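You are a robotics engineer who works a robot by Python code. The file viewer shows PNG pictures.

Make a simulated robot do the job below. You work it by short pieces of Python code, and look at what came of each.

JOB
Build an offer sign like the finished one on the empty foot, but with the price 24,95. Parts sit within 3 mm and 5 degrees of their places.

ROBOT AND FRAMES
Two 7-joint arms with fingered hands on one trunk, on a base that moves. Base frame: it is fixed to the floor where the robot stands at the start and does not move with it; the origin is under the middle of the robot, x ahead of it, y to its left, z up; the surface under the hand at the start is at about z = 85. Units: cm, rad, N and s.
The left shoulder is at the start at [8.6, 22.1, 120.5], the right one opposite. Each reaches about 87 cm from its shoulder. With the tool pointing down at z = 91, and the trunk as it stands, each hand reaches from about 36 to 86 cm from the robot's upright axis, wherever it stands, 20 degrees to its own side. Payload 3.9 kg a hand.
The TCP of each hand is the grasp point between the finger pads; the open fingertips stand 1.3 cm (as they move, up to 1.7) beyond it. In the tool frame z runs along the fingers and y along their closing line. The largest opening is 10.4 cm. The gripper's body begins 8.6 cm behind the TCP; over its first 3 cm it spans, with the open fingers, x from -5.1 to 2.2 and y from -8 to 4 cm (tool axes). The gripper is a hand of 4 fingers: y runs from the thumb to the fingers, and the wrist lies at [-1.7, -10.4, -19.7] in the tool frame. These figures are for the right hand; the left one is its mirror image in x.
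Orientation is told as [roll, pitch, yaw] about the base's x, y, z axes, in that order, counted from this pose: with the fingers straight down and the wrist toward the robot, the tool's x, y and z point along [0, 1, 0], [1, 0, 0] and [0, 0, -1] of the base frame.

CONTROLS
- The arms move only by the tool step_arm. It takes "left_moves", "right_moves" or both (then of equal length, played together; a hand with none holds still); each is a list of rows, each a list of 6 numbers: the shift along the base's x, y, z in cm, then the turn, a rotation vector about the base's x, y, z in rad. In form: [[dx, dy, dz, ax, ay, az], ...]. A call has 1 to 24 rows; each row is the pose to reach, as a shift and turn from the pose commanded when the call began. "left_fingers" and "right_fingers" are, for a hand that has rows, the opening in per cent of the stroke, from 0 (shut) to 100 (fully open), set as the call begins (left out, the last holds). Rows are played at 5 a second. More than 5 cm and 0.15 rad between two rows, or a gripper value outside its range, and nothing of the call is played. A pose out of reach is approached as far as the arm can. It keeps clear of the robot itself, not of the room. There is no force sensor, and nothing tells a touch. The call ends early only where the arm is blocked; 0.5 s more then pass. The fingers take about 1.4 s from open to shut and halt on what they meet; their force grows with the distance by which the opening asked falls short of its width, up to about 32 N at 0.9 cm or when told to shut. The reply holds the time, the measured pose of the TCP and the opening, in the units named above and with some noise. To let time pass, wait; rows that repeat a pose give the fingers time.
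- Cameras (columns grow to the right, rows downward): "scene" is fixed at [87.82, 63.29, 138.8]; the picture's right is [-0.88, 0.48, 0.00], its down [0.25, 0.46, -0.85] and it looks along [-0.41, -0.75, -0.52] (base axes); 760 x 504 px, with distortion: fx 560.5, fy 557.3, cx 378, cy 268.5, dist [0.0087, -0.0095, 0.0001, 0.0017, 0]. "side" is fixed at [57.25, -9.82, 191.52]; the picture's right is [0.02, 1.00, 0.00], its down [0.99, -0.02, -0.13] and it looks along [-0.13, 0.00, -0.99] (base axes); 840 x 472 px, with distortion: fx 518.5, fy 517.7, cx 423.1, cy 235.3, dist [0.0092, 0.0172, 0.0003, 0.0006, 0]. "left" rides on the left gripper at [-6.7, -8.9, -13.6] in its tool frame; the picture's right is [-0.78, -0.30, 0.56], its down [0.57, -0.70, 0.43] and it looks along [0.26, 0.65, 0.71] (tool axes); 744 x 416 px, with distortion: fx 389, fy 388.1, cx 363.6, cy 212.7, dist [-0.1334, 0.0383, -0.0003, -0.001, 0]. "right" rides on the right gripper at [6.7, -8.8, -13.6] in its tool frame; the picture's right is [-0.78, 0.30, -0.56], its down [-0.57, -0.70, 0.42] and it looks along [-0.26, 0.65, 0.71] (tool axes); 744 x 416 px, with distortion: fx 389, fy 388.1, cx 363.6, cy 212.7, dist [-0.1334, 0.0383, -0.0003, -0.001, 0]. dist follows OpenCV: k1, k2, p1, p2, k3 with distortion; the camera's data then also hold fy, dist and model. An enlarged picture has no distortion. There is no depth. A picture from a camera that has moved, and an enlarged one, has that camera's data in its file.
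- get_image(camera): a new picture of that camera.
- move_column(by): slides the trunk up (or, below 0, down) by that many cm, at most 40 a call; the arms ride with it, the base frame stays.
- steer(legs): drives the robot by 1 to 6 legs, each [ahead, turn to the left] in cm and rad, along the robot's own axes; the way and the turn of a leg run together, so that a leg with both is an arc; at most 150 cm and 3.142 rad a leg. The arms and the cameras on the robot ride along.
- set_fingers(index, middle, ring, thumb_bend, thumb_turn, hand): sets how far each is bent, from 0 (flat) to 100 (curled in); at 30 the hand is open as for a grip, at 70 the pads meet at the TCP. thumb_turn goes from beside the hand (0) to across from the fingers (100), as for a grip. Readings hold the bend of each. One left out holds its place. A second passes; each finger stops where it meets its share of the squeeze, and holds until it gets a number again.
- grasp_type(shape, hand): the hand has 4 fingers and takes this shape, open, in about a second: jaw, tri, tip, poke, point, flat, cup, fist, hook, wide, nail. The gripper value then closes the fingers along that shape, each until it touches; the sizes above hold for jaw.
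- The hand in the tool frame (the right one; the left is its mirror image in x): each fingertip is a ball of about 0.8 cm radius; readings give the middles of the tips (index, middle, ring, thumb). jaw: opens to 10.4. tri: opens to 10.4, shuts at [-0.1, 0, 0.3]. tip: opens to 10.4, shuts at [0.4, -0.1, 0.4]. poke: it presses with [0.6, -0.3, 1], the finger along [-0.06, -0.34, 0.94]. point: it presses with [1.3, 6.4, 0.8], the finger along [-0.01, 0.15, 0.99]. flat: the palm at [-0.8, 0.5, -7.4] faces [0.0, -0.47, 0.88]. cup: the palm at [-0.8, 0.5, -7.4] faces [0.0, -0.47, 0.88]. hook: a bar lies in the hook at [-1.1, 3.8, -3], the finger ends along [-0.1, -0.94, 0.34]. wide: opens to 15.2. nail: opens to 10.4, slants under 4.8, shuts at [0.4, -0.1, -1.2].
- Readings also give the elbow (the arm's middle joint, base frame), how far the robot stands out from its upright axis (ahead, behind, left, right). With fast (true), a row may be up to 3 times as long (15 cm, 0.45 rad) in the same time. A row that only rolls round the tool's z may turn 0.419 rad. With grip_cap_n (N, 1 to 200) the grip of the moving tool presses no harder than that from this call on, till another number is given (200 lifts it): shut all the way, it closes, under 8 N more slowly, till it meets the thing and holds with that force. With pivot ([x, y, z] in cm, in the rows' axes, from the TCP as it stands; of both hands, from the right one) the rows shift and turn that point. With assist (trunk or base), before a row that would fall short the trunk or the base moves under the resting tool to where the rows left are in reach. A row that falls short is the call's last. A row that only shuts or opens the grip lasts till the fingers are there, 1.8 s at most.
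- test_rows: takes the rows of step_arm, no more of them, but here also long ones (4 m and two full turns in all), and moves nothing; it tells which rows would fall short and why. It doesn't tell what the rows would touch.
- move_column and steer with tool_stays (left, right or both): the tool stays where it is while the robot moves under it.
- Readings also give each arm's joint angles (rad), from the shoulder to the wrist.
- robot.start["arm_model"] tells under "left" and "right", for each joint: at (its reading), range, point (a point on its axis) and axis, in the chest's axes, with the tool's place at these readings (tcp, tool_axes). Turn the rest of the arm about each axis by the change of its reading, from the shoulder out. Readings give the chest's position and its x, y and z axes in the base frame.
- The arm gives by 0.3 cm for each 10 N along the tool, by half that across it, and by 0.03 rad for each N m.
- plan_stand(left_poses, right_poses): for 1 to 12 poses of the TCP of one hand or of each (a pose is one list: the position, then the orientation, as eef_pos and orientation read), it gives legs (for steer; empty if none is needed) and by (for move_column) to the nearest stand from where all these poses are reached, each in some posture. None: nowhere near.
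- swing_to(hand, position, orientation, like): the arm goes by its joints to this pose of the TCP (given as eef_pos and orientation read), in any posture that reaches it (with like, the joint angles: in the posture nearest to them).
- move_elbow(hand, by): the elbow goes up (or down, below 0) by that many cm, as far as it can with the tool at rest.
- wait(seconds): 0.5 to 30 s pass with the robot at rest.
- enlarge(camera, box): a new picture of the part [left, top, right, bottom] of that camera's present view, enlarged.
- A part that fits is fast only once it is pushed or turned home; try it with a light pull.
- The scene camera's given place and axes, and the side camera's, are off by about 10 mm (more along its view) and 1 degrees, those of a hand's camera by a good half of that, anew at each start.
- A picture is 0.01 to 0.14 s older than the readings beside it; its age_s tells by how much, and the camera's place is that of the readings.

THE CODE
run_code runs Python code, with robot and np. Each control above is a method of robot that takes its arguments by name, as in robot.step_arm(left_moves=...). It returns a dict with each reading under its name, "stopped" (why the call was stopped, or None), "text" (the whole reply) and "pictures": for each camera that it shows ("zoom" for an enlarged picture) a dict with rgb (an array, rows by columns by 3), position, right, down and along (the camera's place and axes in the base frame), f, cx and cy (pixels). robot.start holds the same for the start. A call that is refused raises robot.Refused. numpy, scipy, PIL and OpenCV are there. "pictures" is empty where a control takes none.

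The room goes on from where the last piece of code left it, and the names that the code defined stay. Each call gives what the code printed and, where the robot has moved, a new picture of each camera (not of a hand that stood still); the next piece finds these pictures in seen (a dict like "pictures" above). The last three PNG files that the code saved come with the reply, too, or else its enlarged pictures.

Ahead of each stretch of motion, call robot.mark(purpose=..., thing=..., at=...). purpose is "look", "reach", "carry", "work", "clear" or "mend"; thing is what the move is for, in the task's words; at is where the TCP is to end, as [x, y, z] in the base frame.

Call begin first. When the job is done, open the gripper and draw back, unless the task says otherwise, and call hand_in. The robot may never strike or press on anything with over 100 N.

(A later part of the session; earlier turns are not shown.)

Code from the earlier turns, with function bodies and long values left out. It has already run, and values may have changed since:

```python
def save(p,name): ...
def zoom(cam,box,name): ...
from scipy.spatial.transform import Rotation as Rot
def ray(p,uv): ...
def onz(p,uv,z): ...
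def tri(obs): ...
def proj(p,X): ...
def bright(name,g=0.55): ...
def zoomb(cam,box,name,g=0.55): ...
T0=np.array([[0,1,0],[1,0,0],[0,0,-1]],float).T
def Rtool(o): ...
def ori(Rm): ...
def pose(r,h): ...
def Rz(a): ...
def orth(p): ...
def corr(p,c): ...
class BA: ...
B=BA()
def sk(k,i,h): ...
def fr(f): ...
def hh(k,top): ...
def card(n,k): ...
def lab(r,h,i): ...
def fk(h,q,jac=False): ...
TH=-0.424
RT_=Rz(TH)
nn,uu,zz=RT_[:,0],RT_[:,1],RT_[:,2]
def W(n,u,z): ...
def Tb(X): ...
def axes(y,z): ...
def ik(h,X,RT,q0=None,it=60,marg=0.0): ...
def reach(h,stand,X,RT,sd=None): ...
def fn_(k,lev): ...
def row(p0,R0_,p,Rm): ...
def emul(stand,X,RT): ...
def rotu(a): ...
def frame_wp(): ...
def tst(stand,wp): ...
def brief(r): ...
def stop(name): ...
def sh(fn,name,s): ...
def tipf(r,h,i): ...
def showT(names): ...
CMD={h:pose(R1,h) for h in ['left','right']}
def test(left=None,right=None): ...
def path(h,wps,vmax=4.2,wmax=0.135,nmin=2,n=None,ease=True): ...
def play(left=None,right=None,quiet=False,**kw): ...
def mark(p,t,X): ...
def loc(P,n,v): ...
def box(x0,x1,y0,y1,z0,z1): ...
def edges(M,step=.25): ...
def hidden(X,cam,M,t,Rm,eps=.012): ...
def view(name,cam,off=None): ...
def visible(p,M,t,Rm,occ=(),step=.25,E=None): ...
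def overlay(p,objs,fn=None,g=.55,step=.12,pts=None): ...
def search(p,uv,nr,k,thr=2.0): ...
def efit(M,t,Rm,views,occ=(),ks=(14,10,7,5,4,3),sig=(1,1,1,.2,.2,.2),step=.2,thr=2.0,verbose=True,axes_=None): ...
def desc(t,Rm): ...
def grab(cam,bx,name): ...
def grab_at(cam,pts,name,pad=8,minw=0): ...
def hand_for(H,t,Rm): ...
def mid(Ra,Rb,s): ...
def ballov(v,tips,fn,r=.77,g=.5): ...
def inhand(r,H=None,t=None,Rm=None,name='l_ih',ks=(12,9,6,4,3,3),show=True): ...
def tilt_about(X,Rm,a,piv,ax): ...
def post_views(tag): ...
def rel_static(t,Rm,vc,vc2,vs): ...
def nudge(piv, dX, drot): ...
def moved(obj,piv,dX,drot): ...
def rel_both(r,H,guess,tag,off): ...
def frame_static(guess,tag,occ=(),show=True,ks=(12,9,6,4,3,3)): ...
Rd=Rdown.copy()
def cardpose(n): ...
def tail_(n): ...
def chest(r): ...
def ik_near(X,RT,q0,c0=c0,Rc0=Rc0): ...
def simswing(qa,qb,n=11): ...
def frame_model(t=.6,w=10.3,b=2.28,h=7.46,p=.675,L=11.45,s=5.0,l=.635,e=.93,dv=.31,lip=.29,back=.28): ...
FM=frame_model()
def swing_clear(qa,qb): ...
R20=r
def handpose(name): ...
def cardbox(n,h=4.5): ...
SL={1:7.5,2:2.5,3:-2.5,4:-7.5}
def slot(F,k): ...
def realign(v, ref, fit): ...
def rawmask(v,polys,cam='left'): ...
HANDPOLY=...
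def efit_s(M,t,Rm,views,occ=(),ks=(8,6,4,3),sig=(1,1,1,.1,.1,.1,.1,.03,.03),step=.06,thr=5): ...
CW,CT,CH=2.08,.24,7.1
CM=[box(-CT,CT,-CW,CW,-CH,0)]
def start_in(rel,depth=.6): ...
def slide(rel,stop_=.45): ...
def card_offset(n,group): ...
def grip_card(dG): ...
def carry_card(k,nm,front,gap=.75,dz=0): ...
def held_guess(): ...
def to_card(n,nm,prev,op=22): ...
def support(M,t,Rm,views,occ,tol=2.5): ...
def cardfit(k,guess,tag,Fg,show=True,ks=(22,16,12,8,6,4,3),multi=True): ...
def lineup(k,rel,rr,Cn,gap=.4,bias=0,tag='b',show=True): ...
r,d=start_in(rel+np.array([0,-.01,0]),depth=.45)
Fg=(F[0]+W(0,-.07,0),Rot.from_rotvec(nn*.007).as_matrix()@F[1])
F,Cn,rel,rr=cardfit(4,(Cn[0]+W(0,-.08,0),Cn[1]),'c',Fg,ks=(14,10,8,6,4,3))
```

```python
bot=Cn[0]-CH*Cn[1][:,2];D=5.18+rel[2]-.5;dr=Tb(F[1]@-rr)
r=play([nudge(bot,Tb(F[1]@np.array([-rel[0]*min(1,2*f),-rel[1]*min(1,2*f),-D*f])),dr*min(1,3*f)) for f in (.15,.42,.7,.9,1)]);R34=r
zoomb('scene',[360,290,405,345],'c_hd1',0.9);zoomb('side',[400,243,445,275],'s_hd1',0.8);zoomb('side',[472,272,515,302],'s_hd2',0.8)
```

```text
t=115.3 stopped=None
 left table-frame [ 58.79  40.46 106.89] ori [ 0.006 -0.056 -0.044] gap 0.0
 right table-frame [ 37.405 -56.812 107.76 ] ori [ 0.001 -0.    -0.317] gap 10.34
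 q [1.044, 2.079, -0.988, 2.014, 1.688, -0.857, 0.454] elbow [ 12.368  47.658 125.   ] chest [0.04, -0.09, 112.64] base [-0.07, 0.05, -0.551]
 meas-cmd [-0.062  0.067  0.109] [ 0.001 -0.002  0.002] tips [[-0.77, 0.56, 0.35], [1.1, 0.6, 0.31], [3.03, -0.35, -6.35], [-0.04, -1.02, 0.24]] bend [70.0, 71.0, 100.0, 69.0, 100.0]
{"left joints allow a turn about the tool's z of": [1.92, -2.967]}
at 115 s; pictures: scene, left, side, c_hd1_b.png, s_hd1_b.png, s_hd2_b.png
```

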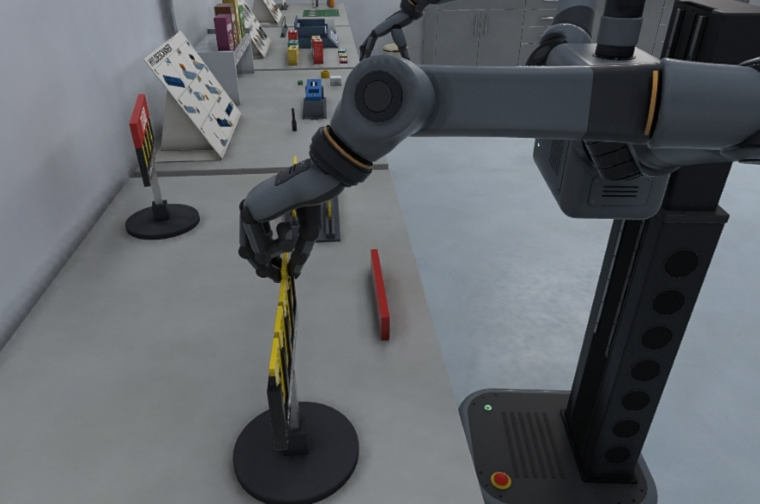

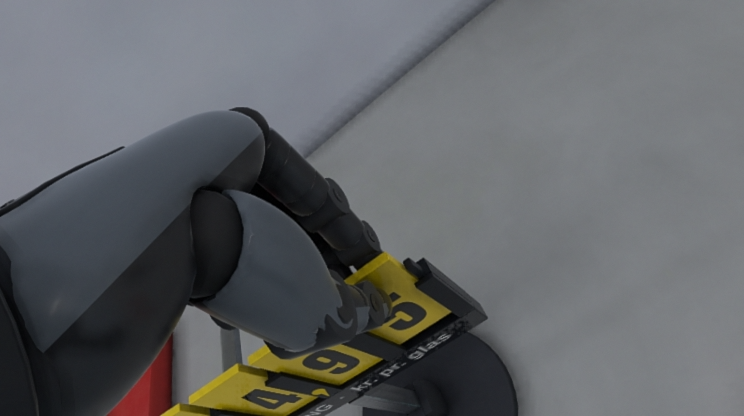

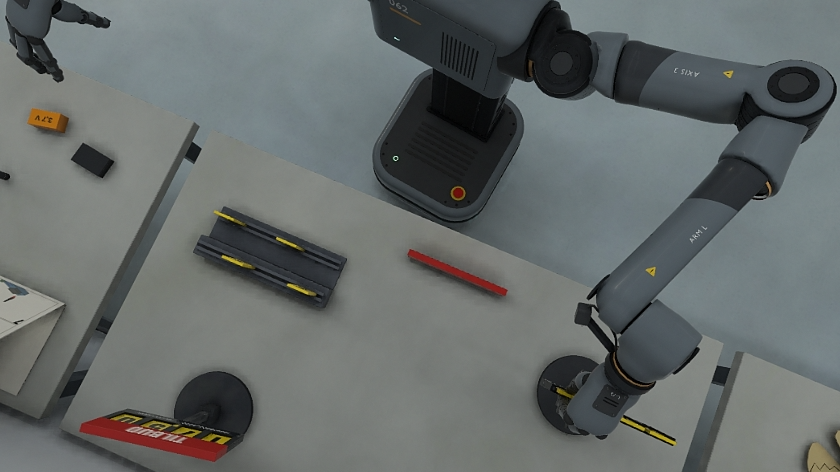

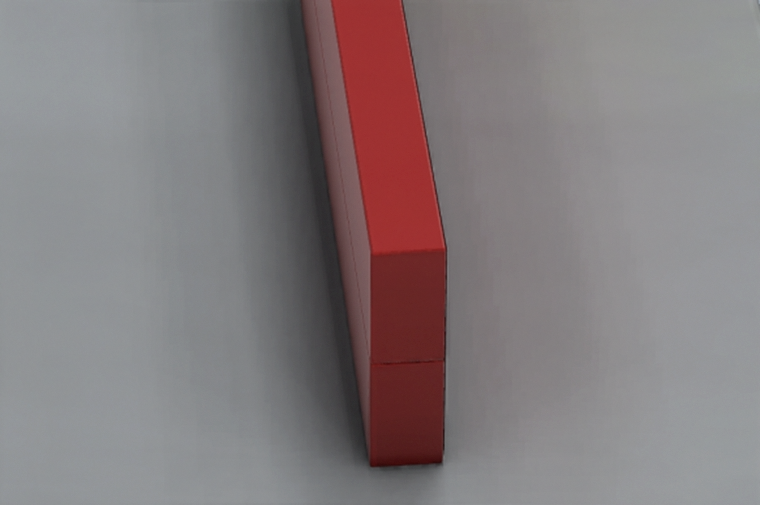

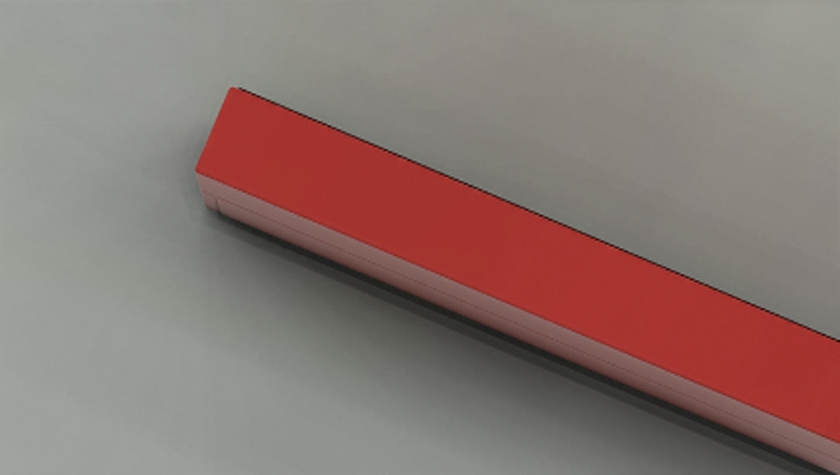

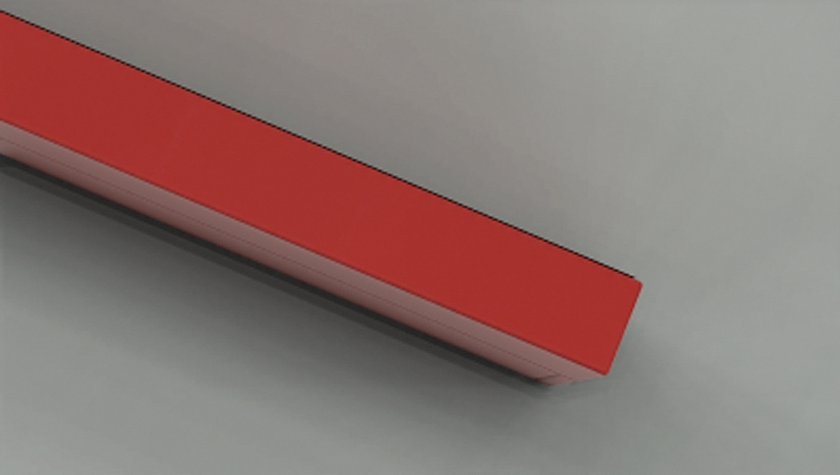

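```python
hc=Tb(np.r_[B.P['head'][:2],B.P['zt']+B.P['hd'][2]]);print(hc,B.P['head'][2]-TH)
Rhp=Rz(-.03)@rotu(-.03)@Rd
Xa,Ra=CMD['left']
for dz in (0,6,10,14,18):
    d=-zz*dz
    wp=[(Xa+zz*3.5,Ra),(W(55,30,108),Ra),(W(55,30,108)+d,Ra),(W(48,19,96)+d,Rhp),(W(hc[0],hc[1],92)+d,Rhp),(W(hc[0],hc[1],88)+d,Rhp),(W(hc[0]+1,hc[1],93)+d,Rhp),(W(54,24,108)+d,Rhp),(W(58,36,113)+d,Rhp),(W(58.9,48,112)+d,Rhp),(W(58.9,48,107.5)+d,Rhp)]
    q,e,m,el=reach('left',(0,0,-.127,112.7+dz),W(hc[0],hc[1],88),Rhp,[R20['left_joint angles']])
    print(dz,test(wp)[:150],q,round(m,2))
```

```text
[46.139 17.478 89.349] 0.00131737206142013
0 left hand would fall short: row 4, 5, 6, 7, 8 (row 4: joint 2, 4 at its end (1 is at the shoulder); short by 7.7 cm and 0.0 rad; another posture of th [-0.07  -0.214 -0.163  2.448 -0.321 -1.718 -0.01 ] 0.06
6 left hand would fall short: row 4 (row 4: joint 2, 4 at its end (1 is at the shoulder); short by 1.2 cm and 0.0 rad; another posture of the arm reache [-0.248 -0.018 -0.232  2.397 -0.203 -1.503  0.169] 0.12
10 every row is in reach [-0.31   0.228 -0.298  2.343 -0.118 -1.358  0.392] 0.17
14 every row is in reach [-0.294  0.603 -0.433  2.275 -0.048 -1.198  0.759] 0.24
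18 every row is in reach [-0.182  0.907 -0.648  2.184 -0.057 -1.054  1.123] 0.33
at 115 s; pictures: scene, side
```

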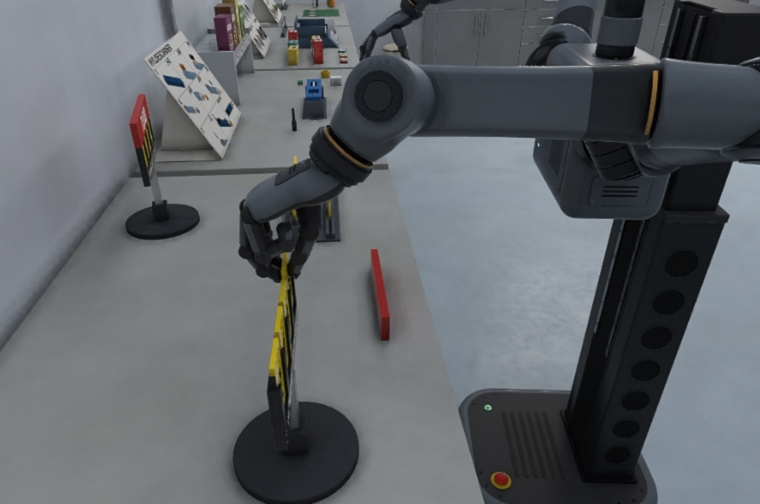

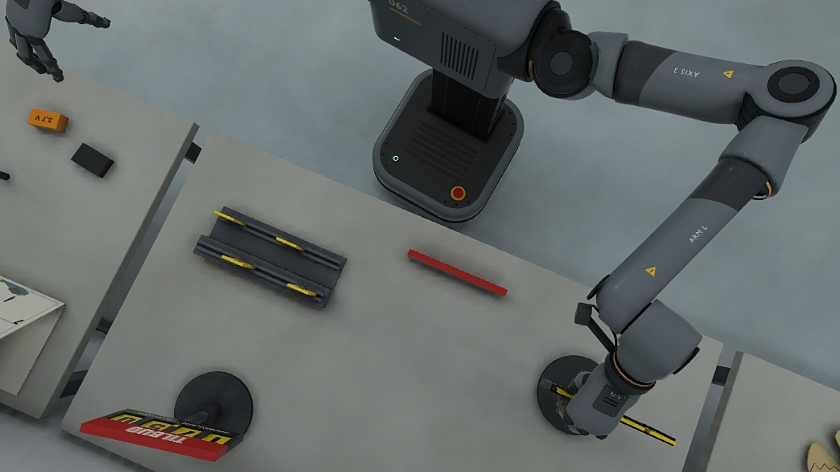

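```python
Xa,Ra=CMD['left'];mark('clear','digit card 5',W(55,30,108))
r=play([(Xa,Ra)],left_fingers=32,quiet=True)
pa=[(Xa+zz*1.2,Ra)]+path('left',[(Xa+zz*3.3,Ra),(W(57.5,36,110.6),Ra),(W(54.5,29,108),Ra)],vmax=4.2);print(len(pa),test(pa))
r=play(pa,quiet=True)
mark('reach','red header',W(hc[0],hc[1],88.3))
r=robot.move_column(by=16,tool_stays='left');brief(r)
CMD['right']=(CMD['right'][0]+zz*16,CMD['right'][1])
print(Tb(pose(r,'left')[0]-CMD['left'][0]))
Xp=W(hc[0]+.1,hc[1],hc[2]+2.7)
wp=[(W(47.5,19,97),Rhp),(Xp,Rhp)]
pa=path('left',wp,vmax=4.2);tt=test(pa+[(Xp-zz*4,Rhp),(W(hc[0]+1,hc[1],93),Rhp),(W(54,24,108),Rhp),(W(58,36,113),Rhp),(W(58.9,48,112),Rhp),(W(58.9,48,107.5),Rhp)]);print(len(pa),tt)
if 'every' in tt: r=play(pa);R35=r
```

```text
{"left joints allow a turn about the tool's z of": [1.92, -2.967]}
7 every row is in reach
{"left joints allow a turn about the tool's z of": [3.491, -2.269]}
t=121.9 stopped=None
 left table-frame [ 54.577  29.133 108.14 ] ori [ 0.008 -0.056 -0.044] gap 3.25
 right table-frame [ 37.499 -56.923 123.7  ] ori [ 0.003 -0.    -0.317] gap 10.34
 q [0.846, 2.0, -1.189, 2.386, 0.876, -0.672, 1.216] elbow [ 14.606  47.999 139.32 ] chest [0.06, -0.07, 128.51] base [-0.07, 0.05, -0.551]
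[0.077 0.133 0.14 ]
7 every row is in reach
t=123.6 stopped=None
 left table-frame [46.032 17.486 92.07 ] ori [-0.001 -0.031 -0.028] gap 3.25
 right table-frame [ 37.49  -56.927 123.72 ] ori [ 0.001 -0.    -0.317] gap 10.34
 q [0.426, 1.47, -1.237, 2.384, 0.082, -1.03, 1.674] elbow [ 20.821  48.062 124.95 ] chest [0.09, 0.02, 128.98] base [-0.07, 0.05, -0.551]
 meas-cmd [-0.207  0.008  0.021] [-0.001 -0.001  0.002] tips [[-0.86, 2.38, 0.43], [1.09, 2.47, 0.32], [3.03, -0.68, -5.39], [-0.05, -2.51, 0.36]] bend [57.0, 57.0, 95.0, 57.0, 100.0]
{"left joints allow a turn about the tool's z of": [0.873, -1.571]}
at 124 s; pictures: scene, right, left, side
```

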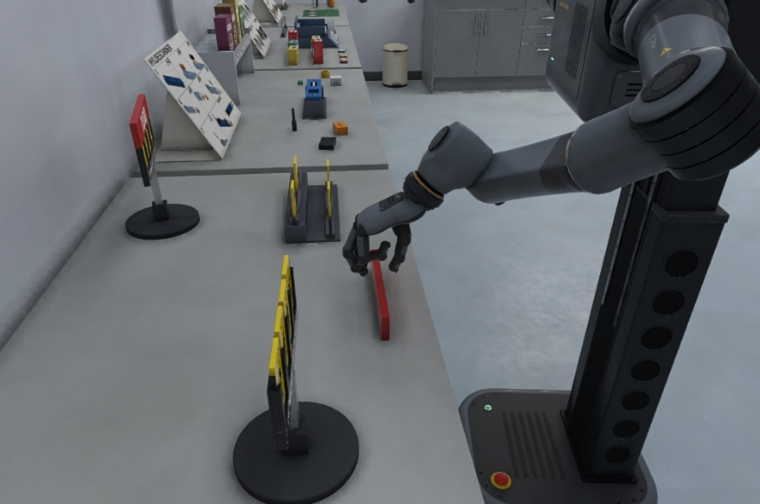

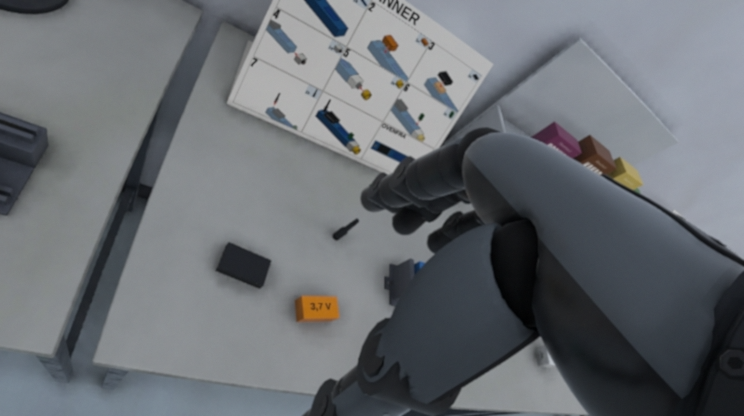

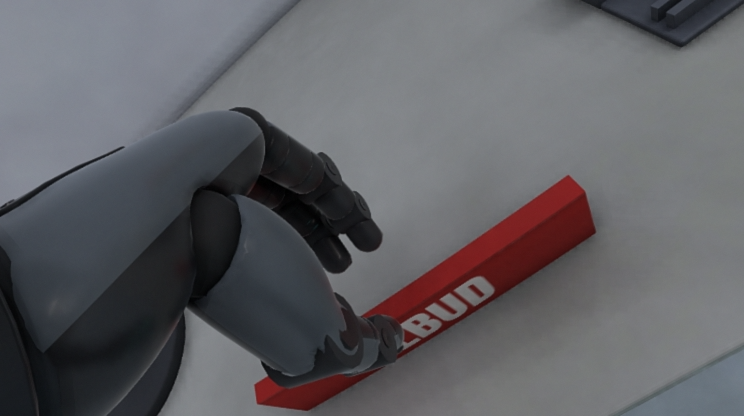

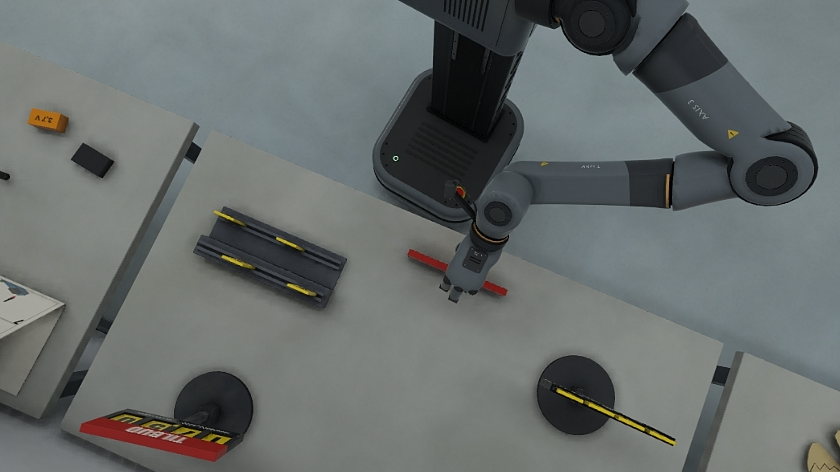

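```python
HT,HW,HH=.6,10.32,4.4;HM=[box(-HT,HT,-HW,HW,-HH,0)]
vl=grab('left',[240,160,620,416],'l_hd');THUMBOPEN=[(330,280),(385,300),(412,320),(408,360),(330,385),(270,392),(250,360)];rawmask(vl,[HANDPOLY,THUMBOPEN]);ph,Rh_=handpose('l_hd')
vc=grab('scene',[350,240,420,350],'c_hd');vs=grab('side',[400,240,515,305],'s_hd')
t,Rm,S,m=efit_s(HM,W(*hc),RT_.copy(),[vc,vs],sig=(1,1,1,.003,.003,.03,.1,.01,.05),thr=3);print(desc(t,Rm),S*[HT,HW,HH],m)
t2,Rm2,S2,m=efit_s(HM,t,Rm,[vl],ks=(14,10,8,6,4,3),sig=(.4,.4,.2,.004,.004,.01,.05,.003,.05),thr=3);print(desc(t2,Rm2),S2*[HT,HW,HH],m,'in hand',Rh_.T@(t2-ph))
overlay(vl,[([(HM[0][0]*S2,HM[0][1]*S2)],t2,Rm2)],g=.8)
dH=Rh_@(Rh_.T@(t2-ph)-np.array([.1,-.1,-1.0]));print(Tb(dH))
def cards_in(F,tag,show=True):
    P=[(slot(F,k)+F[1][:,2]*(CH-5.18),F[1]) for k in (1,2,3,4)]
    pts=np.array([F[0]+F[1]@np.array(p) for p in [(0,10.3,6),(0,-10.3,6),(0,10.3,9.6),(0,-10.3,9.6)]])
    vc=grab_at('scene',pts,'c_in'+tag,5);vs=grab_at('side',pts,'s_in'+tag,5);vs['position']=vs['position']-uu*.12
    F=efit(FM,*F,[vc,vs],occ=[(CM,)+p for p in P],ks=(12,8,6,4,3,3),sig=(.3,.1,.03,.01,.02,.03));print('frame',desc(*F))
    P=[(slot(F,k)+F[1][:,2]*(CH-5.18),F[1]) for k in (1,2,3,4)];out=[]
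    for i in range(4):
        c=efit(CM,*P[i],[vc,vs],occ=[(FM,)+F]+[(CM,)+p for j,p in enumerate(P) if j!=i],ks=(8,6,4,3),step=.06,thr=5,sig=(.2,.2,.2,.01,.02,.03),verbose=False);out.append(c)
        print(i+1,'top rel',F[1].T@(c[0]-P[i][0]),'rot',Rot.from_matrix(F[1].T@c[1]).as_rotvec())
    if show:
        for v in (vc,vs): overlay(v,[(FM,)+F]+[(CM,)+c for c in out],step=.15)
    return F,out
F,PLACED=cards_in(F,'a')
```

```text
[46.128 17.453 89.33 ] rot [ 0.001  0.004 -0.   ] [ 0.63  10.345  4.409] 0.4122567046756886
[45.844 17.395 89.133] rot [-0.     0.001  0.003] [ 0.606 10.314  4.424] 0.0911377597254355 in hand [-0.19  -0.252  3.08 ]
[-0.029 -0.293 -4.083]
fit n [626, 996] med px [0.76, 0.81] step [ 0.095 -0.061 -0.013 -0.001 -0.013 -0.001] sd [0.005 0.039 0.022 0.004 0.001 0.001]
frame [59.003 47.856 97.628] rot [-0.003 -0.019 -0.016]
1 top rel [0.052 0.074 0.074] rot [ 0.001  0.016 -0.006]
2 top rel [0.053 0.009 0.058] rot [-0.002  0.017  0.002]
3 top rel [0.012 0.107 0.057] rot [ 0.001  0.018 -0.004]
4 top rel [ 0.071 -0.004  0.035] rot [-0.     0.016  0.003]
at 124 s; pictures: l_hd_o.png, c_ina_o.png, s_ina_o.png
```

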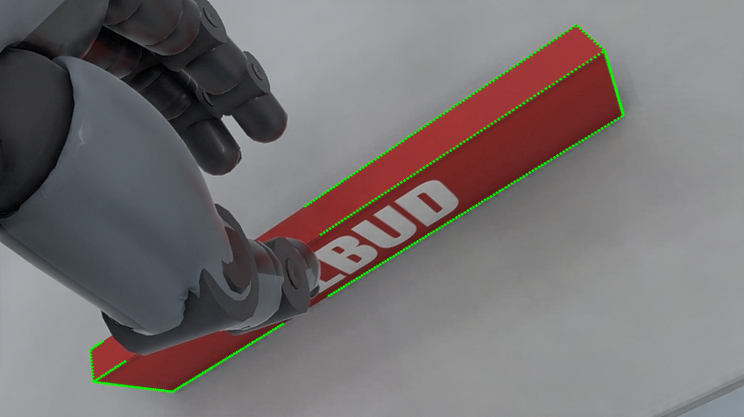

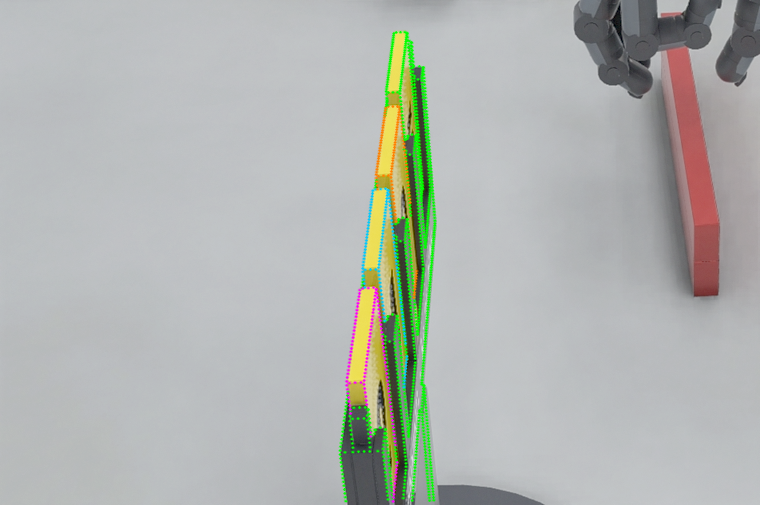

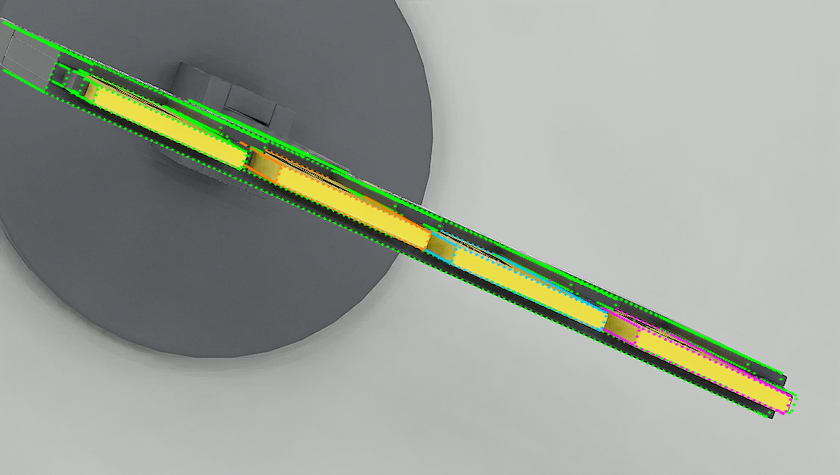

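```python
HT,HW,HH=.6,10.32,4.42;HM=[box(-HT,HT,-HW,HW,-HH,0)]
Xa,Ra=CMD['left'];Xg=Xa+W(-.03,-.25,-4.05)
r=play(path('left',[(Xg+zz*1.8,Ra),(Xg,Ra)],vmax=1.7),quiet=True)
r=play([CMD['left']],left_fingers=0,grip_cap_n=16);R36=r
def head_inhand(Hg,show=True,ks=(20,14,10,8,6,4,3)):
    vl=grab('left',[200,120,620,416],'l_hh');rawmask(vl,[HANDPOLY]);ph,Rh_=handpose('l_hh')
    t,Rm=efit(HM,ph+Rh_@Hg[0],Rh_@Hg[1],[vl],ks=ks,step=.1,thr=3,sig=(.5,.5,.5,.1,.1,.1));H=(Rh_.T@(t-ph),Rh_.T@Rm)
    print('header',desc(t,Rm),'in hand',H[0],Rot.from_matrix(T0@H[1]).as_rotvec())
    if show: overlay(vl,[(HM,t,Rm)],g=.8)
    return H
HH1=head_inhand((np.array([.1,-.1,-1.0]),Ra.T@RT_))
```

```text
{"left joints allow a turn about the tool's z of": [1.047, -1.571]}
t=126.4 stopped=None
 left table-frame [46.178 17.431 88.06 ] ori [-0.001 -0.031 -0.028] gap 0.31
 right table-frame [ 37.481 -56.931 123.73 ] ori [ 0.001 -0.    -0.317] gap 10.34
 q [0.414, 1.395, -1.295, 2.288, -0.003, -1.0, 1.71] elbow [ 20.938  47.533 122.32 ] chest [0.01, 0.02, 128.39] base [-0.07, 0.05, -0.551]
 meas-cmd [-0.032  0.203  0.061] [-0.001 -0.001  0.002] tips [[-0.78, 0.87, 0.48], [1.14, 1.0, 0.38], [2.97, -0.74, -5.66], [0.1, -1.44, 0.29]] bend [67.0, 69.0, 96.0, 68.0, 100.0]
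{"left joints allow a turn about the tool's z of": [1.047, -1.571]}
fit n [568] med px [0.1] step [-0.083 -0.058  0.209 -0.003  0.015 -0.015] sd [0.03  0.034 0.038 0.005 0.004 0.003]
header [45.893 17.486 89.314] rot [-0.006  0.013 -0.012] in hand [ 0.039 -0.174 -1.211] [-0.003  0.045  0.015]
at 126 s; pictures: scene, left, side, l_hh_o.png
```

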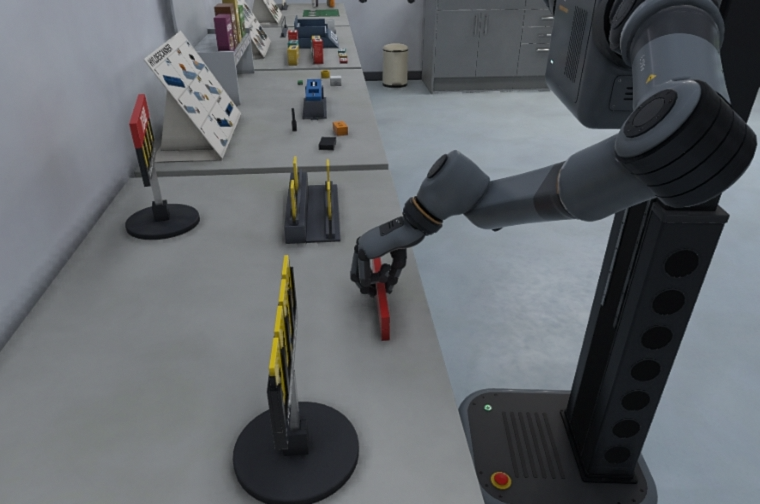

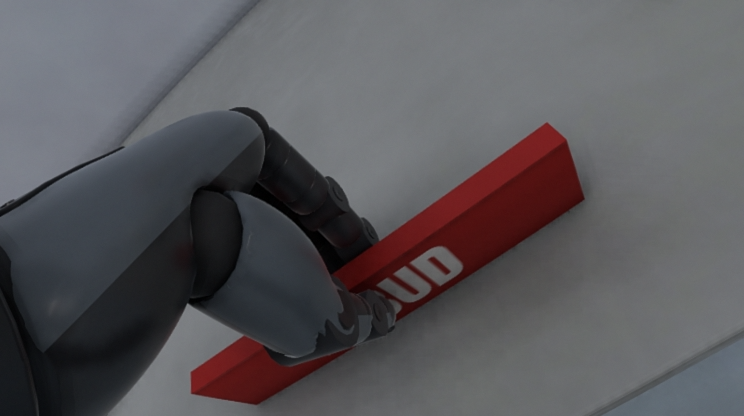

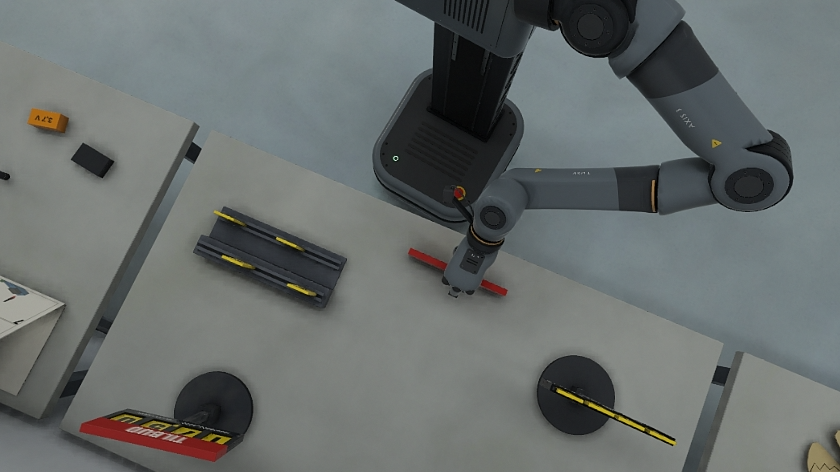

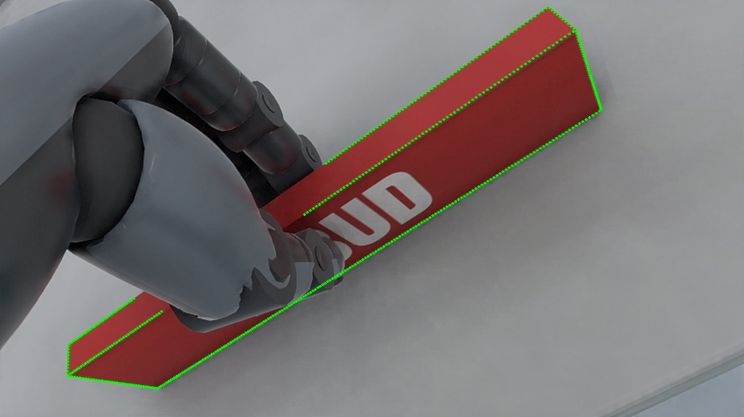

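```python
F=(W(58.908,47.92,97.64),RT_@Rot.from_rotvec([-.002,-.005,-.015]).as_matrix())
top=F[0]+F[1][:,2]*7.46
Xe,Re=hand_for(HH1,top+zz*(1.95+1.1+HH),F[1]);Xe=Xe+W(.05,-.1,0);print(Tb(Xe))
mark('carry','red header',Xe-zz*3.05)
Xa,Ra=CMD['left'];te=Tb(Xe)
wp=[(Xa+W(.2,0,3),Ra),(W(50.5,20.5,104),Re),(W(55,29,112.2),Re),(W(te[0]-.3,43,112.6),Re),(Xe,Re)]
pa=[(Xa+zz*.7,Ra)]+path('left',wp,vmax=3.8);tt=test(pa+[(Xe-zz*3.5,Re)]);print(len(pa),tt)
def headfit(guess,tag,Fg,Pg,show=True,ks=(20,14,10,8,6,4,3)):
    Hg=head_inhand(guess,show=False);ph,Rh_=handpose('l_hh');g=(ph+Rh_@Hg[0],Rh_@Hg[1])
    hp=np.array([g[0]+g[1]@np.array(p) for p in [(0,HW,0),(0,-HW,0),(0,HW,-HH),(0,-HW,-HH)]]);fp=np.array([Fg[0]+Fg[1]@np.array(p) for p in [(0,10.3,0),(0,-10.3,0),(0,10.3,9),(0,-10.3,9)]])
    vc=grab_at('scene',np.r_[hp,fp],'c_h'+tag,6);vcl=grab_at('scene',np.r_[hp[[0,2]],fp[[2]],[fp[2]-zz*4,fp[2]-uu*4]],'c_hl'+tag,7)
    vs=grab_at('side',np.r_[hp,fp],'s_h'+tag,6);vs['position']=vs['position']-uu*.12
    vl=grab('left',[180,120,640,416],'l_h'+tag);vr=grab('left',[470,110,630,330],'l_hr'+tag);rawmask(vl,[HANDPOLY])
    held=[(HM,)+g];occ=[(CM,)+c for c in Pg]
    ALL=FM+[(lo+np.array([0,SL[k],2.28+CH]),hi+np.array([0,SL[k],2.28+CH])) for k in SL for lo,hi in CM]
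    Fn=efit(ALL,*Fg,[vc,vcl,vs],occ=held,ks=(8,6,4,3,3),sig=(.1,.05,.02,.005,.005,.03))
    Fh=efit(ALL,*Fn,[vl,vr],occ=held,ks=(16,12,8,6,4,3,3),sig=(.5,.5,.5,.006,.006,.006),thr=1.5)
    D=Fn[1]@Fh[1].T;g2=(Fn[0]+D@(g[0]-Fh[0]),D@g[1]);vl=realign(vl,Fn,Fh);vr=realign(vr,Fn,Fh)
    def report(nm,Hn):
        top=Fn[0]+Fn[1][:,2]*7.46;bot=Hn[0]-HH*Hn[1][:,2];rel=Fn[1].T@(bot-top);rr=Rot.from_matrix(Fn[1].T@Hn[1]).as_rotvec()
        print(nm,'BOTTOM-railtop',rel,'rot',rr,'left end',Fn[1].T@(bot+HW*Hn[1][:,1]-top),'right end',Fn[1].T@(bot-HW*Hn[1][:,1]-top));return rel,rr
    report('hand  ',g2)
    Hs=efit(HM,*g2,[vc,vcl,vs],occ=[(ALL,)+Fn],ks=ks,step=.1,thr=3,sig=(.4,.1,.1,.01,.02,.03),verbose=False);report('static',Hs)
    Hn=efit(HM,*Hs,[vc,vcl,vs,vl,vr],occ=[(ALL,)+Fn],ks=(8,6,4,3),step=.1,thr=3,sig=(.4,.4,.4,.05,.05,.05));rel,rr=report('all   ',Hn);print('frame',desc(*Fn))
    if show:
        for v in (vl,vcl,vs): overlay(v,[(HM,)+Hn,(ALL,)+Fn],step=.15,g=.6)
    return Fn,Hn,rel,rr,Hg
if 'every' in tt:
    r=play(pa);R37=r
    F,Hn,rel,rr,HH2=headfit(HH1,'a',F,PLACED)
```

```text
[ 59.155  47.791 111.369]
16 every row is in reach
t=130.2 stopped=None
 left table-frame [ 59.245  47.961 111.33 ] ori [ 0.005 -0.049 -0.028] gap 0.2
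 right table-frame [ 37.504 -56.91  123.73 ] ori [ 0.001 -0.    -0.317] gap 10.34
 q [0.717, 2.04, -1.019, 1.887, 1.696, -0.536, 0.321] elbow [ 14.202  47.51  140.12 ] chest [0.04, 0.02, 128.39] base [-0.07, 0.05, -0.551]
 meas-cmd [ 0.09   0.169 -0.039] [0.005 0.001 0.002] tips [[-0.78, 0.87, 0.48], [1.14, 1.0, 0.38], [3.04, -0.44, -6.45], [0.1, -1.44, 0.29]] bend [67.0, 69.0, 100.0, 68.0, 100.0]
{"left joints allow a turn about the tool's z of": [1.92, -2.793]}
fit n [529] med px [0.14] step [ 0.045  0.033 -0.003  0.    -0.003 -0.039] sd [0.034 0.034 0.046 0.005 0.004 0.004]
header [ 59.028  48.002 112.5  ] rot [ 0.002 -0.009 -0.051] in hand [ 0.073 -0.13  -1.206] [-0.004  0.042 -0.024]
fit n [978, 629, 582] med px [0.43, 0.39, 0.42] step [-0.012 -0.022  0.003  0.001  0.003  0.001] sd [0.004 0.025 0.016 0.002 0.001 0.   ]
fit n [1057, 410] med px [0.39, 0.61] step [-0.054  0.135 -0.028  0.002 -0.002  0.001] sd [0.011 0.01  0.026 0.002 0.002 0.001]
hand   BOTTOM-railtop [ 0.266 -0.017  3.005] rot [ 0.001 -0.006 -0.038] left end [ 0.659 10.296  3.016] right end [ -0.127 -10.329   2.993]
static BOTTOM-railtop [ 0.258 -0.04   2.999] rot [ 0.008  0.    -0.035] left end [ 0.623 10.273  3.078] right end [ -0.108 -10.353   2.919]
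fit n [675, 187, 544, 526, 366] med px [0.44, 0.44, 0.65, 0.32, 0.4] step [-0.003  0.021 -0.     0.    -0.002  0.   ] sd [0.005 0.007 0.009 0.001 0.001 0.   ]
all    BOTTOM-railtop [ 0.261 -0.018  2.999] rot [ 0.008 -0.001 -0.035] left end [ 0.623 10.295  3.082] right end [ -0.1   -10.331   2.916]
frame [58.896 47.898 97.643] rot [-0.001 -0.002 -0.014]
at 130 s; pictures: scene, left, side, l_ha_o.png, c_hla_o.png, s_ha_o.png
```

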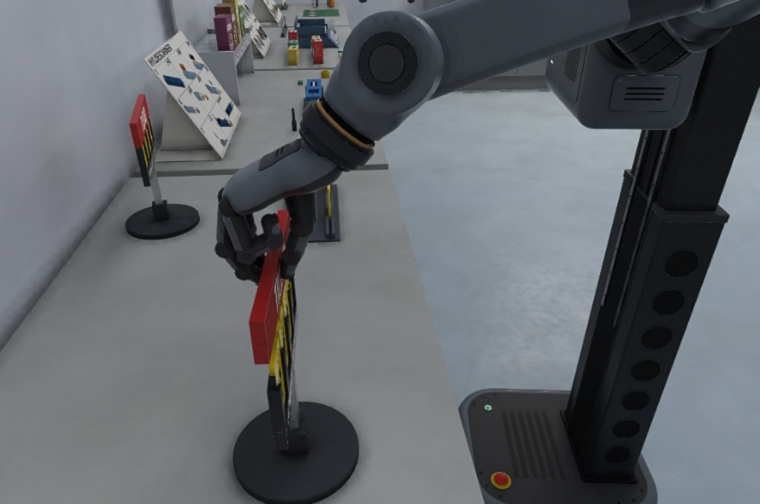

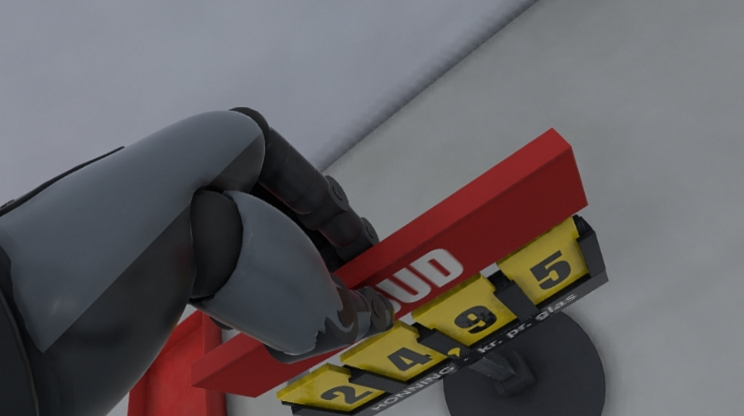

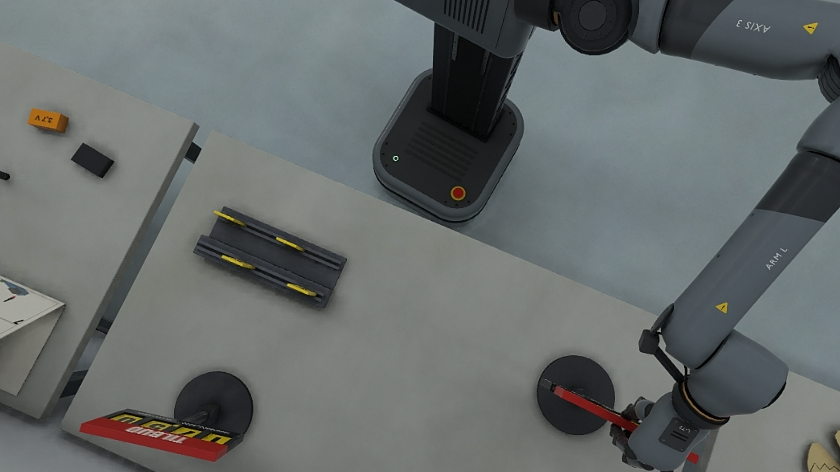

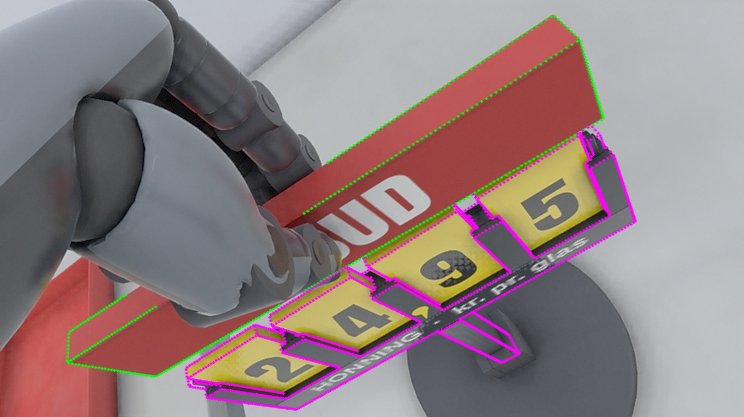

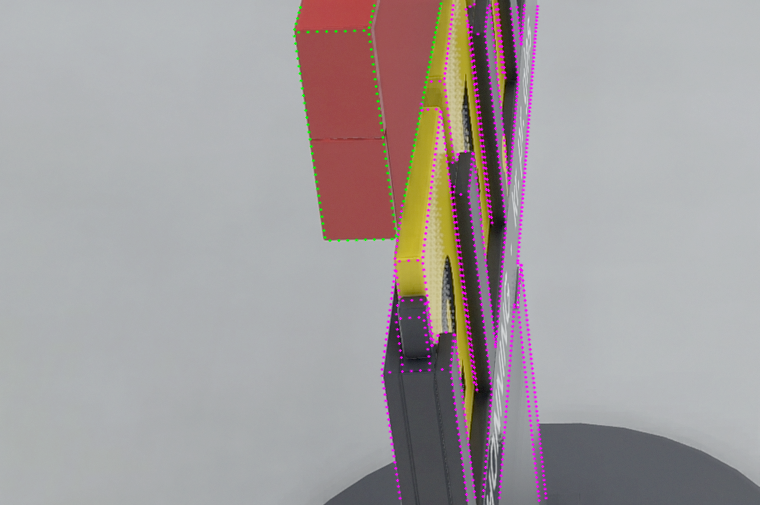

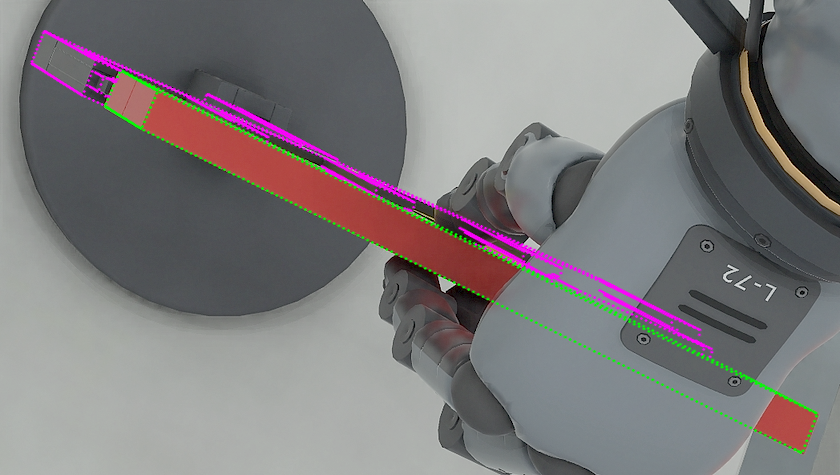

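```python
def hmove(rel,rr,Hn,z,fr=((.8,.4),(1,.85),(1,1)),bias=(0,0)):
    bot=Hn[0]-HH*Hn[1][:,2];dX=Tb(F[1]@np.array([bias[0]-rel[0],bias[1]-rel[1],z-rel[2]]));dr=Tb(F[1]@-rr)
    return play([nudge(bot,dX*[a,a,b],dr*a) for a,b in fr])
r=hmove(rel,rr*[.85,1,1],Hn,2.3)
F,Hn,rel,rr,HH2=headfit(HH2,'b',F,PLACED)
```

```text
t=131.2 stopped=None
 left table-frame [ 59.033  47.821 110.89 ] ori [-0.004 -0.052  0.007] gap 0.2
 right table-frame [ 37.504 -56.91  123.73 ] ori [ 0.001 -0.    -0.317] gap 10.34
 q [0.7, 2.046, -1.025, 1.904, 1.646, -0.517, 0.401] elbow [ 13.748  47.349 140.33 ] chest [0.04, 0.02, 128.39] base [-0.07, 0.05, -0.551]
 meas-cmd [ 0.131 -0.014  0.22 ] [ 0.001 -0.003  0.002] tips [[-0.78, 0.87, 0.48], [1.14, 1.0, 0.38], [3.04, -0.44, -6.45], [0.1, -1.44, 0.29]] bend [67.0, 69.0, 100.0, 68.0, 100.0]
{"left joints allow a turn about the tool's z of": [0.0, -2.793]}
fit n [525] med px [0.1] step [-0.001 -0.005 -0.012 -0.    -0.004  0.001] sd [0.037 0.034 0.046 0.006 0.004 0.004]
header [ 58.804  48.144 111.96 ] rot [-0.009 -0.013 -0.015] in hand [ 0.068 -0.132 -1.195] [-0.004  0.038 -0.023]
fit n [880, 510, 524] med px [0.48, 0.4, 0.42] step [ 0.001  0.002 -0.005 -0.002 -0.     0.001] sd [0.004 0.027 0.017 0.002 0.001 0.001]
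fit n [978, 417] med px [0.35, 0.5] step [-0.03   0.237 -0.089  0.001 -0.003  0.001] sd [0.011 0.01  0.027 0.002 0.001 0.001]
hand   BOTTOM-railtop [ 0.045 -0.049  2.532] rot [-0.007 -0.007 -0.002] left end [ 0.069 10.27   2.456] right end [  0.02  -10.369   2.607]
static BOTTOM-railtop [ 0.017 -0.092  2.496] rot [-0.     0.001 -0.001] left end [ 0.023 10.228  2.491] right end [  0.012 -10.412   2.5  ]
fit n [637, 174, 535, 525, 363] med px [0.38, 0.93, 0.5, 0.3, 0.18] step [-0.008  0.055  0.053 -0.002 -0.003  0.001] sd [0.005 0.007 0.008 0.001 0.001 0.   ]
all    BOTTOM-railtop [ 0.023 -0.044  2.549] rot [-0.002 -0.002  0.   ] left end [ 0.022 10.276  2.528] right end [  0.023 -10.364   2.569]
frame [58.897 47.899 97.638] rot [-0.003 -0.003 -0.014]
at 131 s; pictures: scene, left, side, l_hb_o.png, c_hlb_o.png, s_hb_o.png
```

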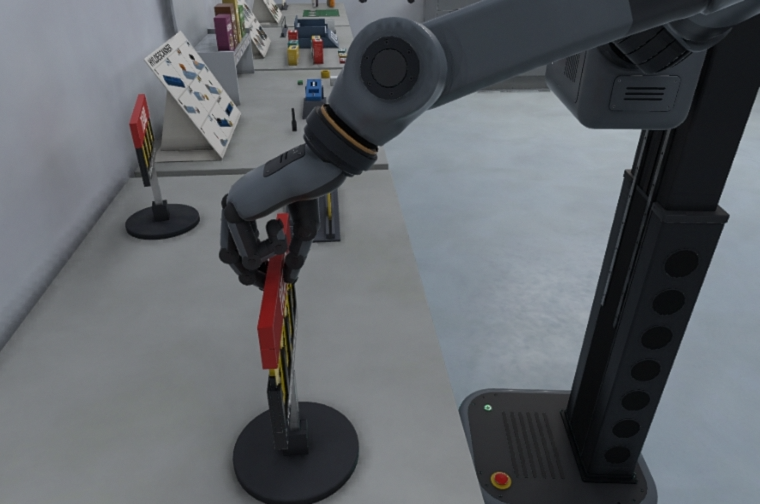

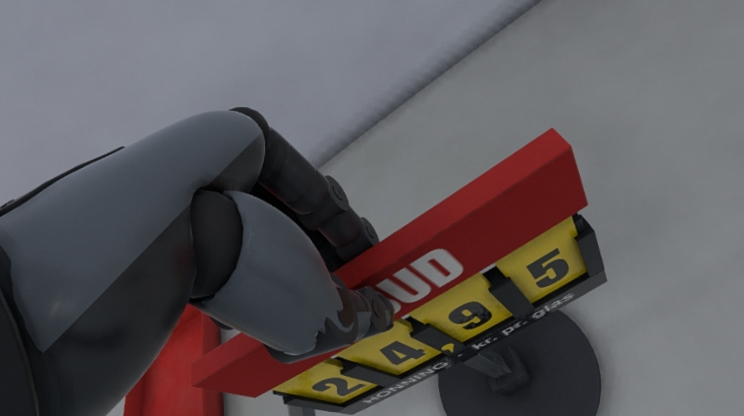

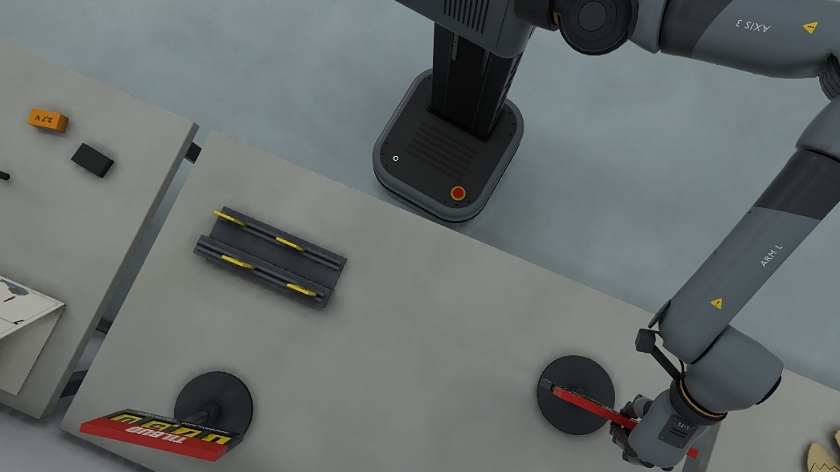

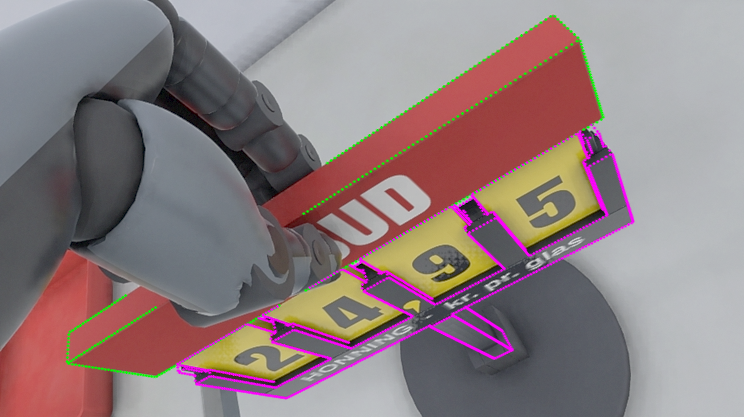

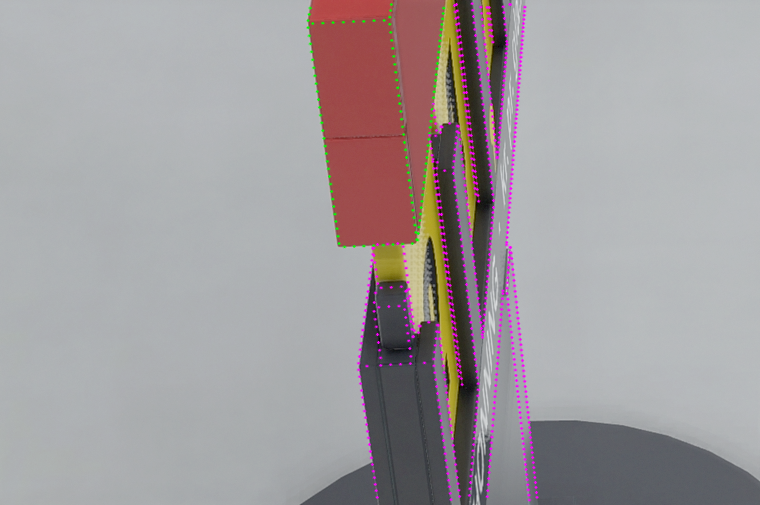

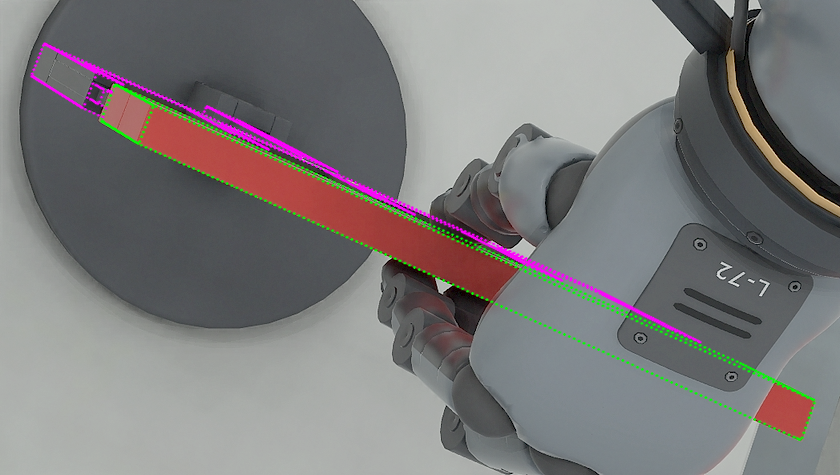

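```python
r=hmove(rel,rr*0,Hn,1.6,fr=((1,.25),(1,.55),(1,.8),(1,1)),bias=(.01,0))
F,Hn,rel,rr,HH2=headfit(HH2,'c',F,PLACED)
```

```text
t=132.2 stopped=None
 left table-frame [ 59.108  47.8   109.67 ] ori [-0.006 -0.052  0.008] gap 0.2
 right table-frame [ 37.513 -56.906 123.73 ] ori [ 0.001 -0.    -0.317] gap 10.34
 q [0.686, 2.037, -1.035, 1.902, 1.625, -0.494, 0.414] elbow [ 13.902  47.736 139.76 ] chest [0.05, 0.03, 128.39] base [-0.07, 0.05, -0.551]
 meas-cmd [ 0.216 -0.076 -0.052] [-0.001 -0.003  0.003] tips [[-0.78, 0.87, 0.48], [1.14, 1.0, 0.38], [3.04, -0.44, -6.45], [0.1, -1.44, 0.29]] bend [67.0, 69.0, 100.0, 68.0, 100.0]
{"left joints allow a turn about the tool's z of": [0.0, -2.793]}
fit n [529] med px [0.12] step [ 0.014 -0.011 -0.007  0.002  0.003  0.001] sd [0.035 0.034 0.046 0.005 0.004 0.004]
header [ 58.807  48.137 110.987] rot [-0.005 -0.008 -0.015] in hand [ 0.058 -0.119 -1.186] [-0.002  0.041 -0.022]
fit n [787, 425, 506] med px [0.45, 0.37, 0.42] step [-0.003 -0.003 -0.001 -0.001 -0.    -0.   ] sd [0.004 0.026 0.017 0.002 0.001 0.001]
fit n [831, 338] med px [0.34, 0.44] step [-0.004  0.162 -0.082  0.004 -0.002 -0.001] sd [0.012 0.01  0.031 0.002 0.002 0.001]
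hand   BOTTOM-railtop [-0.005  0.056  1.552] rot [-0.006 -0.004 -0.   ] left end [-0.003 10.376  1.492] right end [ -0.008 -10.264   1.612]
static BOTTOM-railtop [-0.042  0.022  1.527] rot [0.    0.004 0.   ] left end [-0.042 10.342  1.528] right end [ -0.041 -10.298   1.525]
fit n [648, 175, 534, 530, 365] med px [0.5, 1.15, 0.55, 0.32, 0.31] step [-0.007  0.054  0.051 -0.003 -0.004  0.001] sd [0.004 0.007 0.008 0.001 0.001 0.   ]
all    BOTTOM-railtop [-0.032  0.063  1.578] rot [-0.003 -0.     0.001] left end [-0.039 10.383  1.551] right end [ -0.024 -10.257   1.606]
frame [58.894 47.896 97.637] rot [-0.003 -0.003 -0.014]
at 132 s; pictures: scene, left, side, l_hc_o.png, c_hlc_o.png, s_hc_o.png
```

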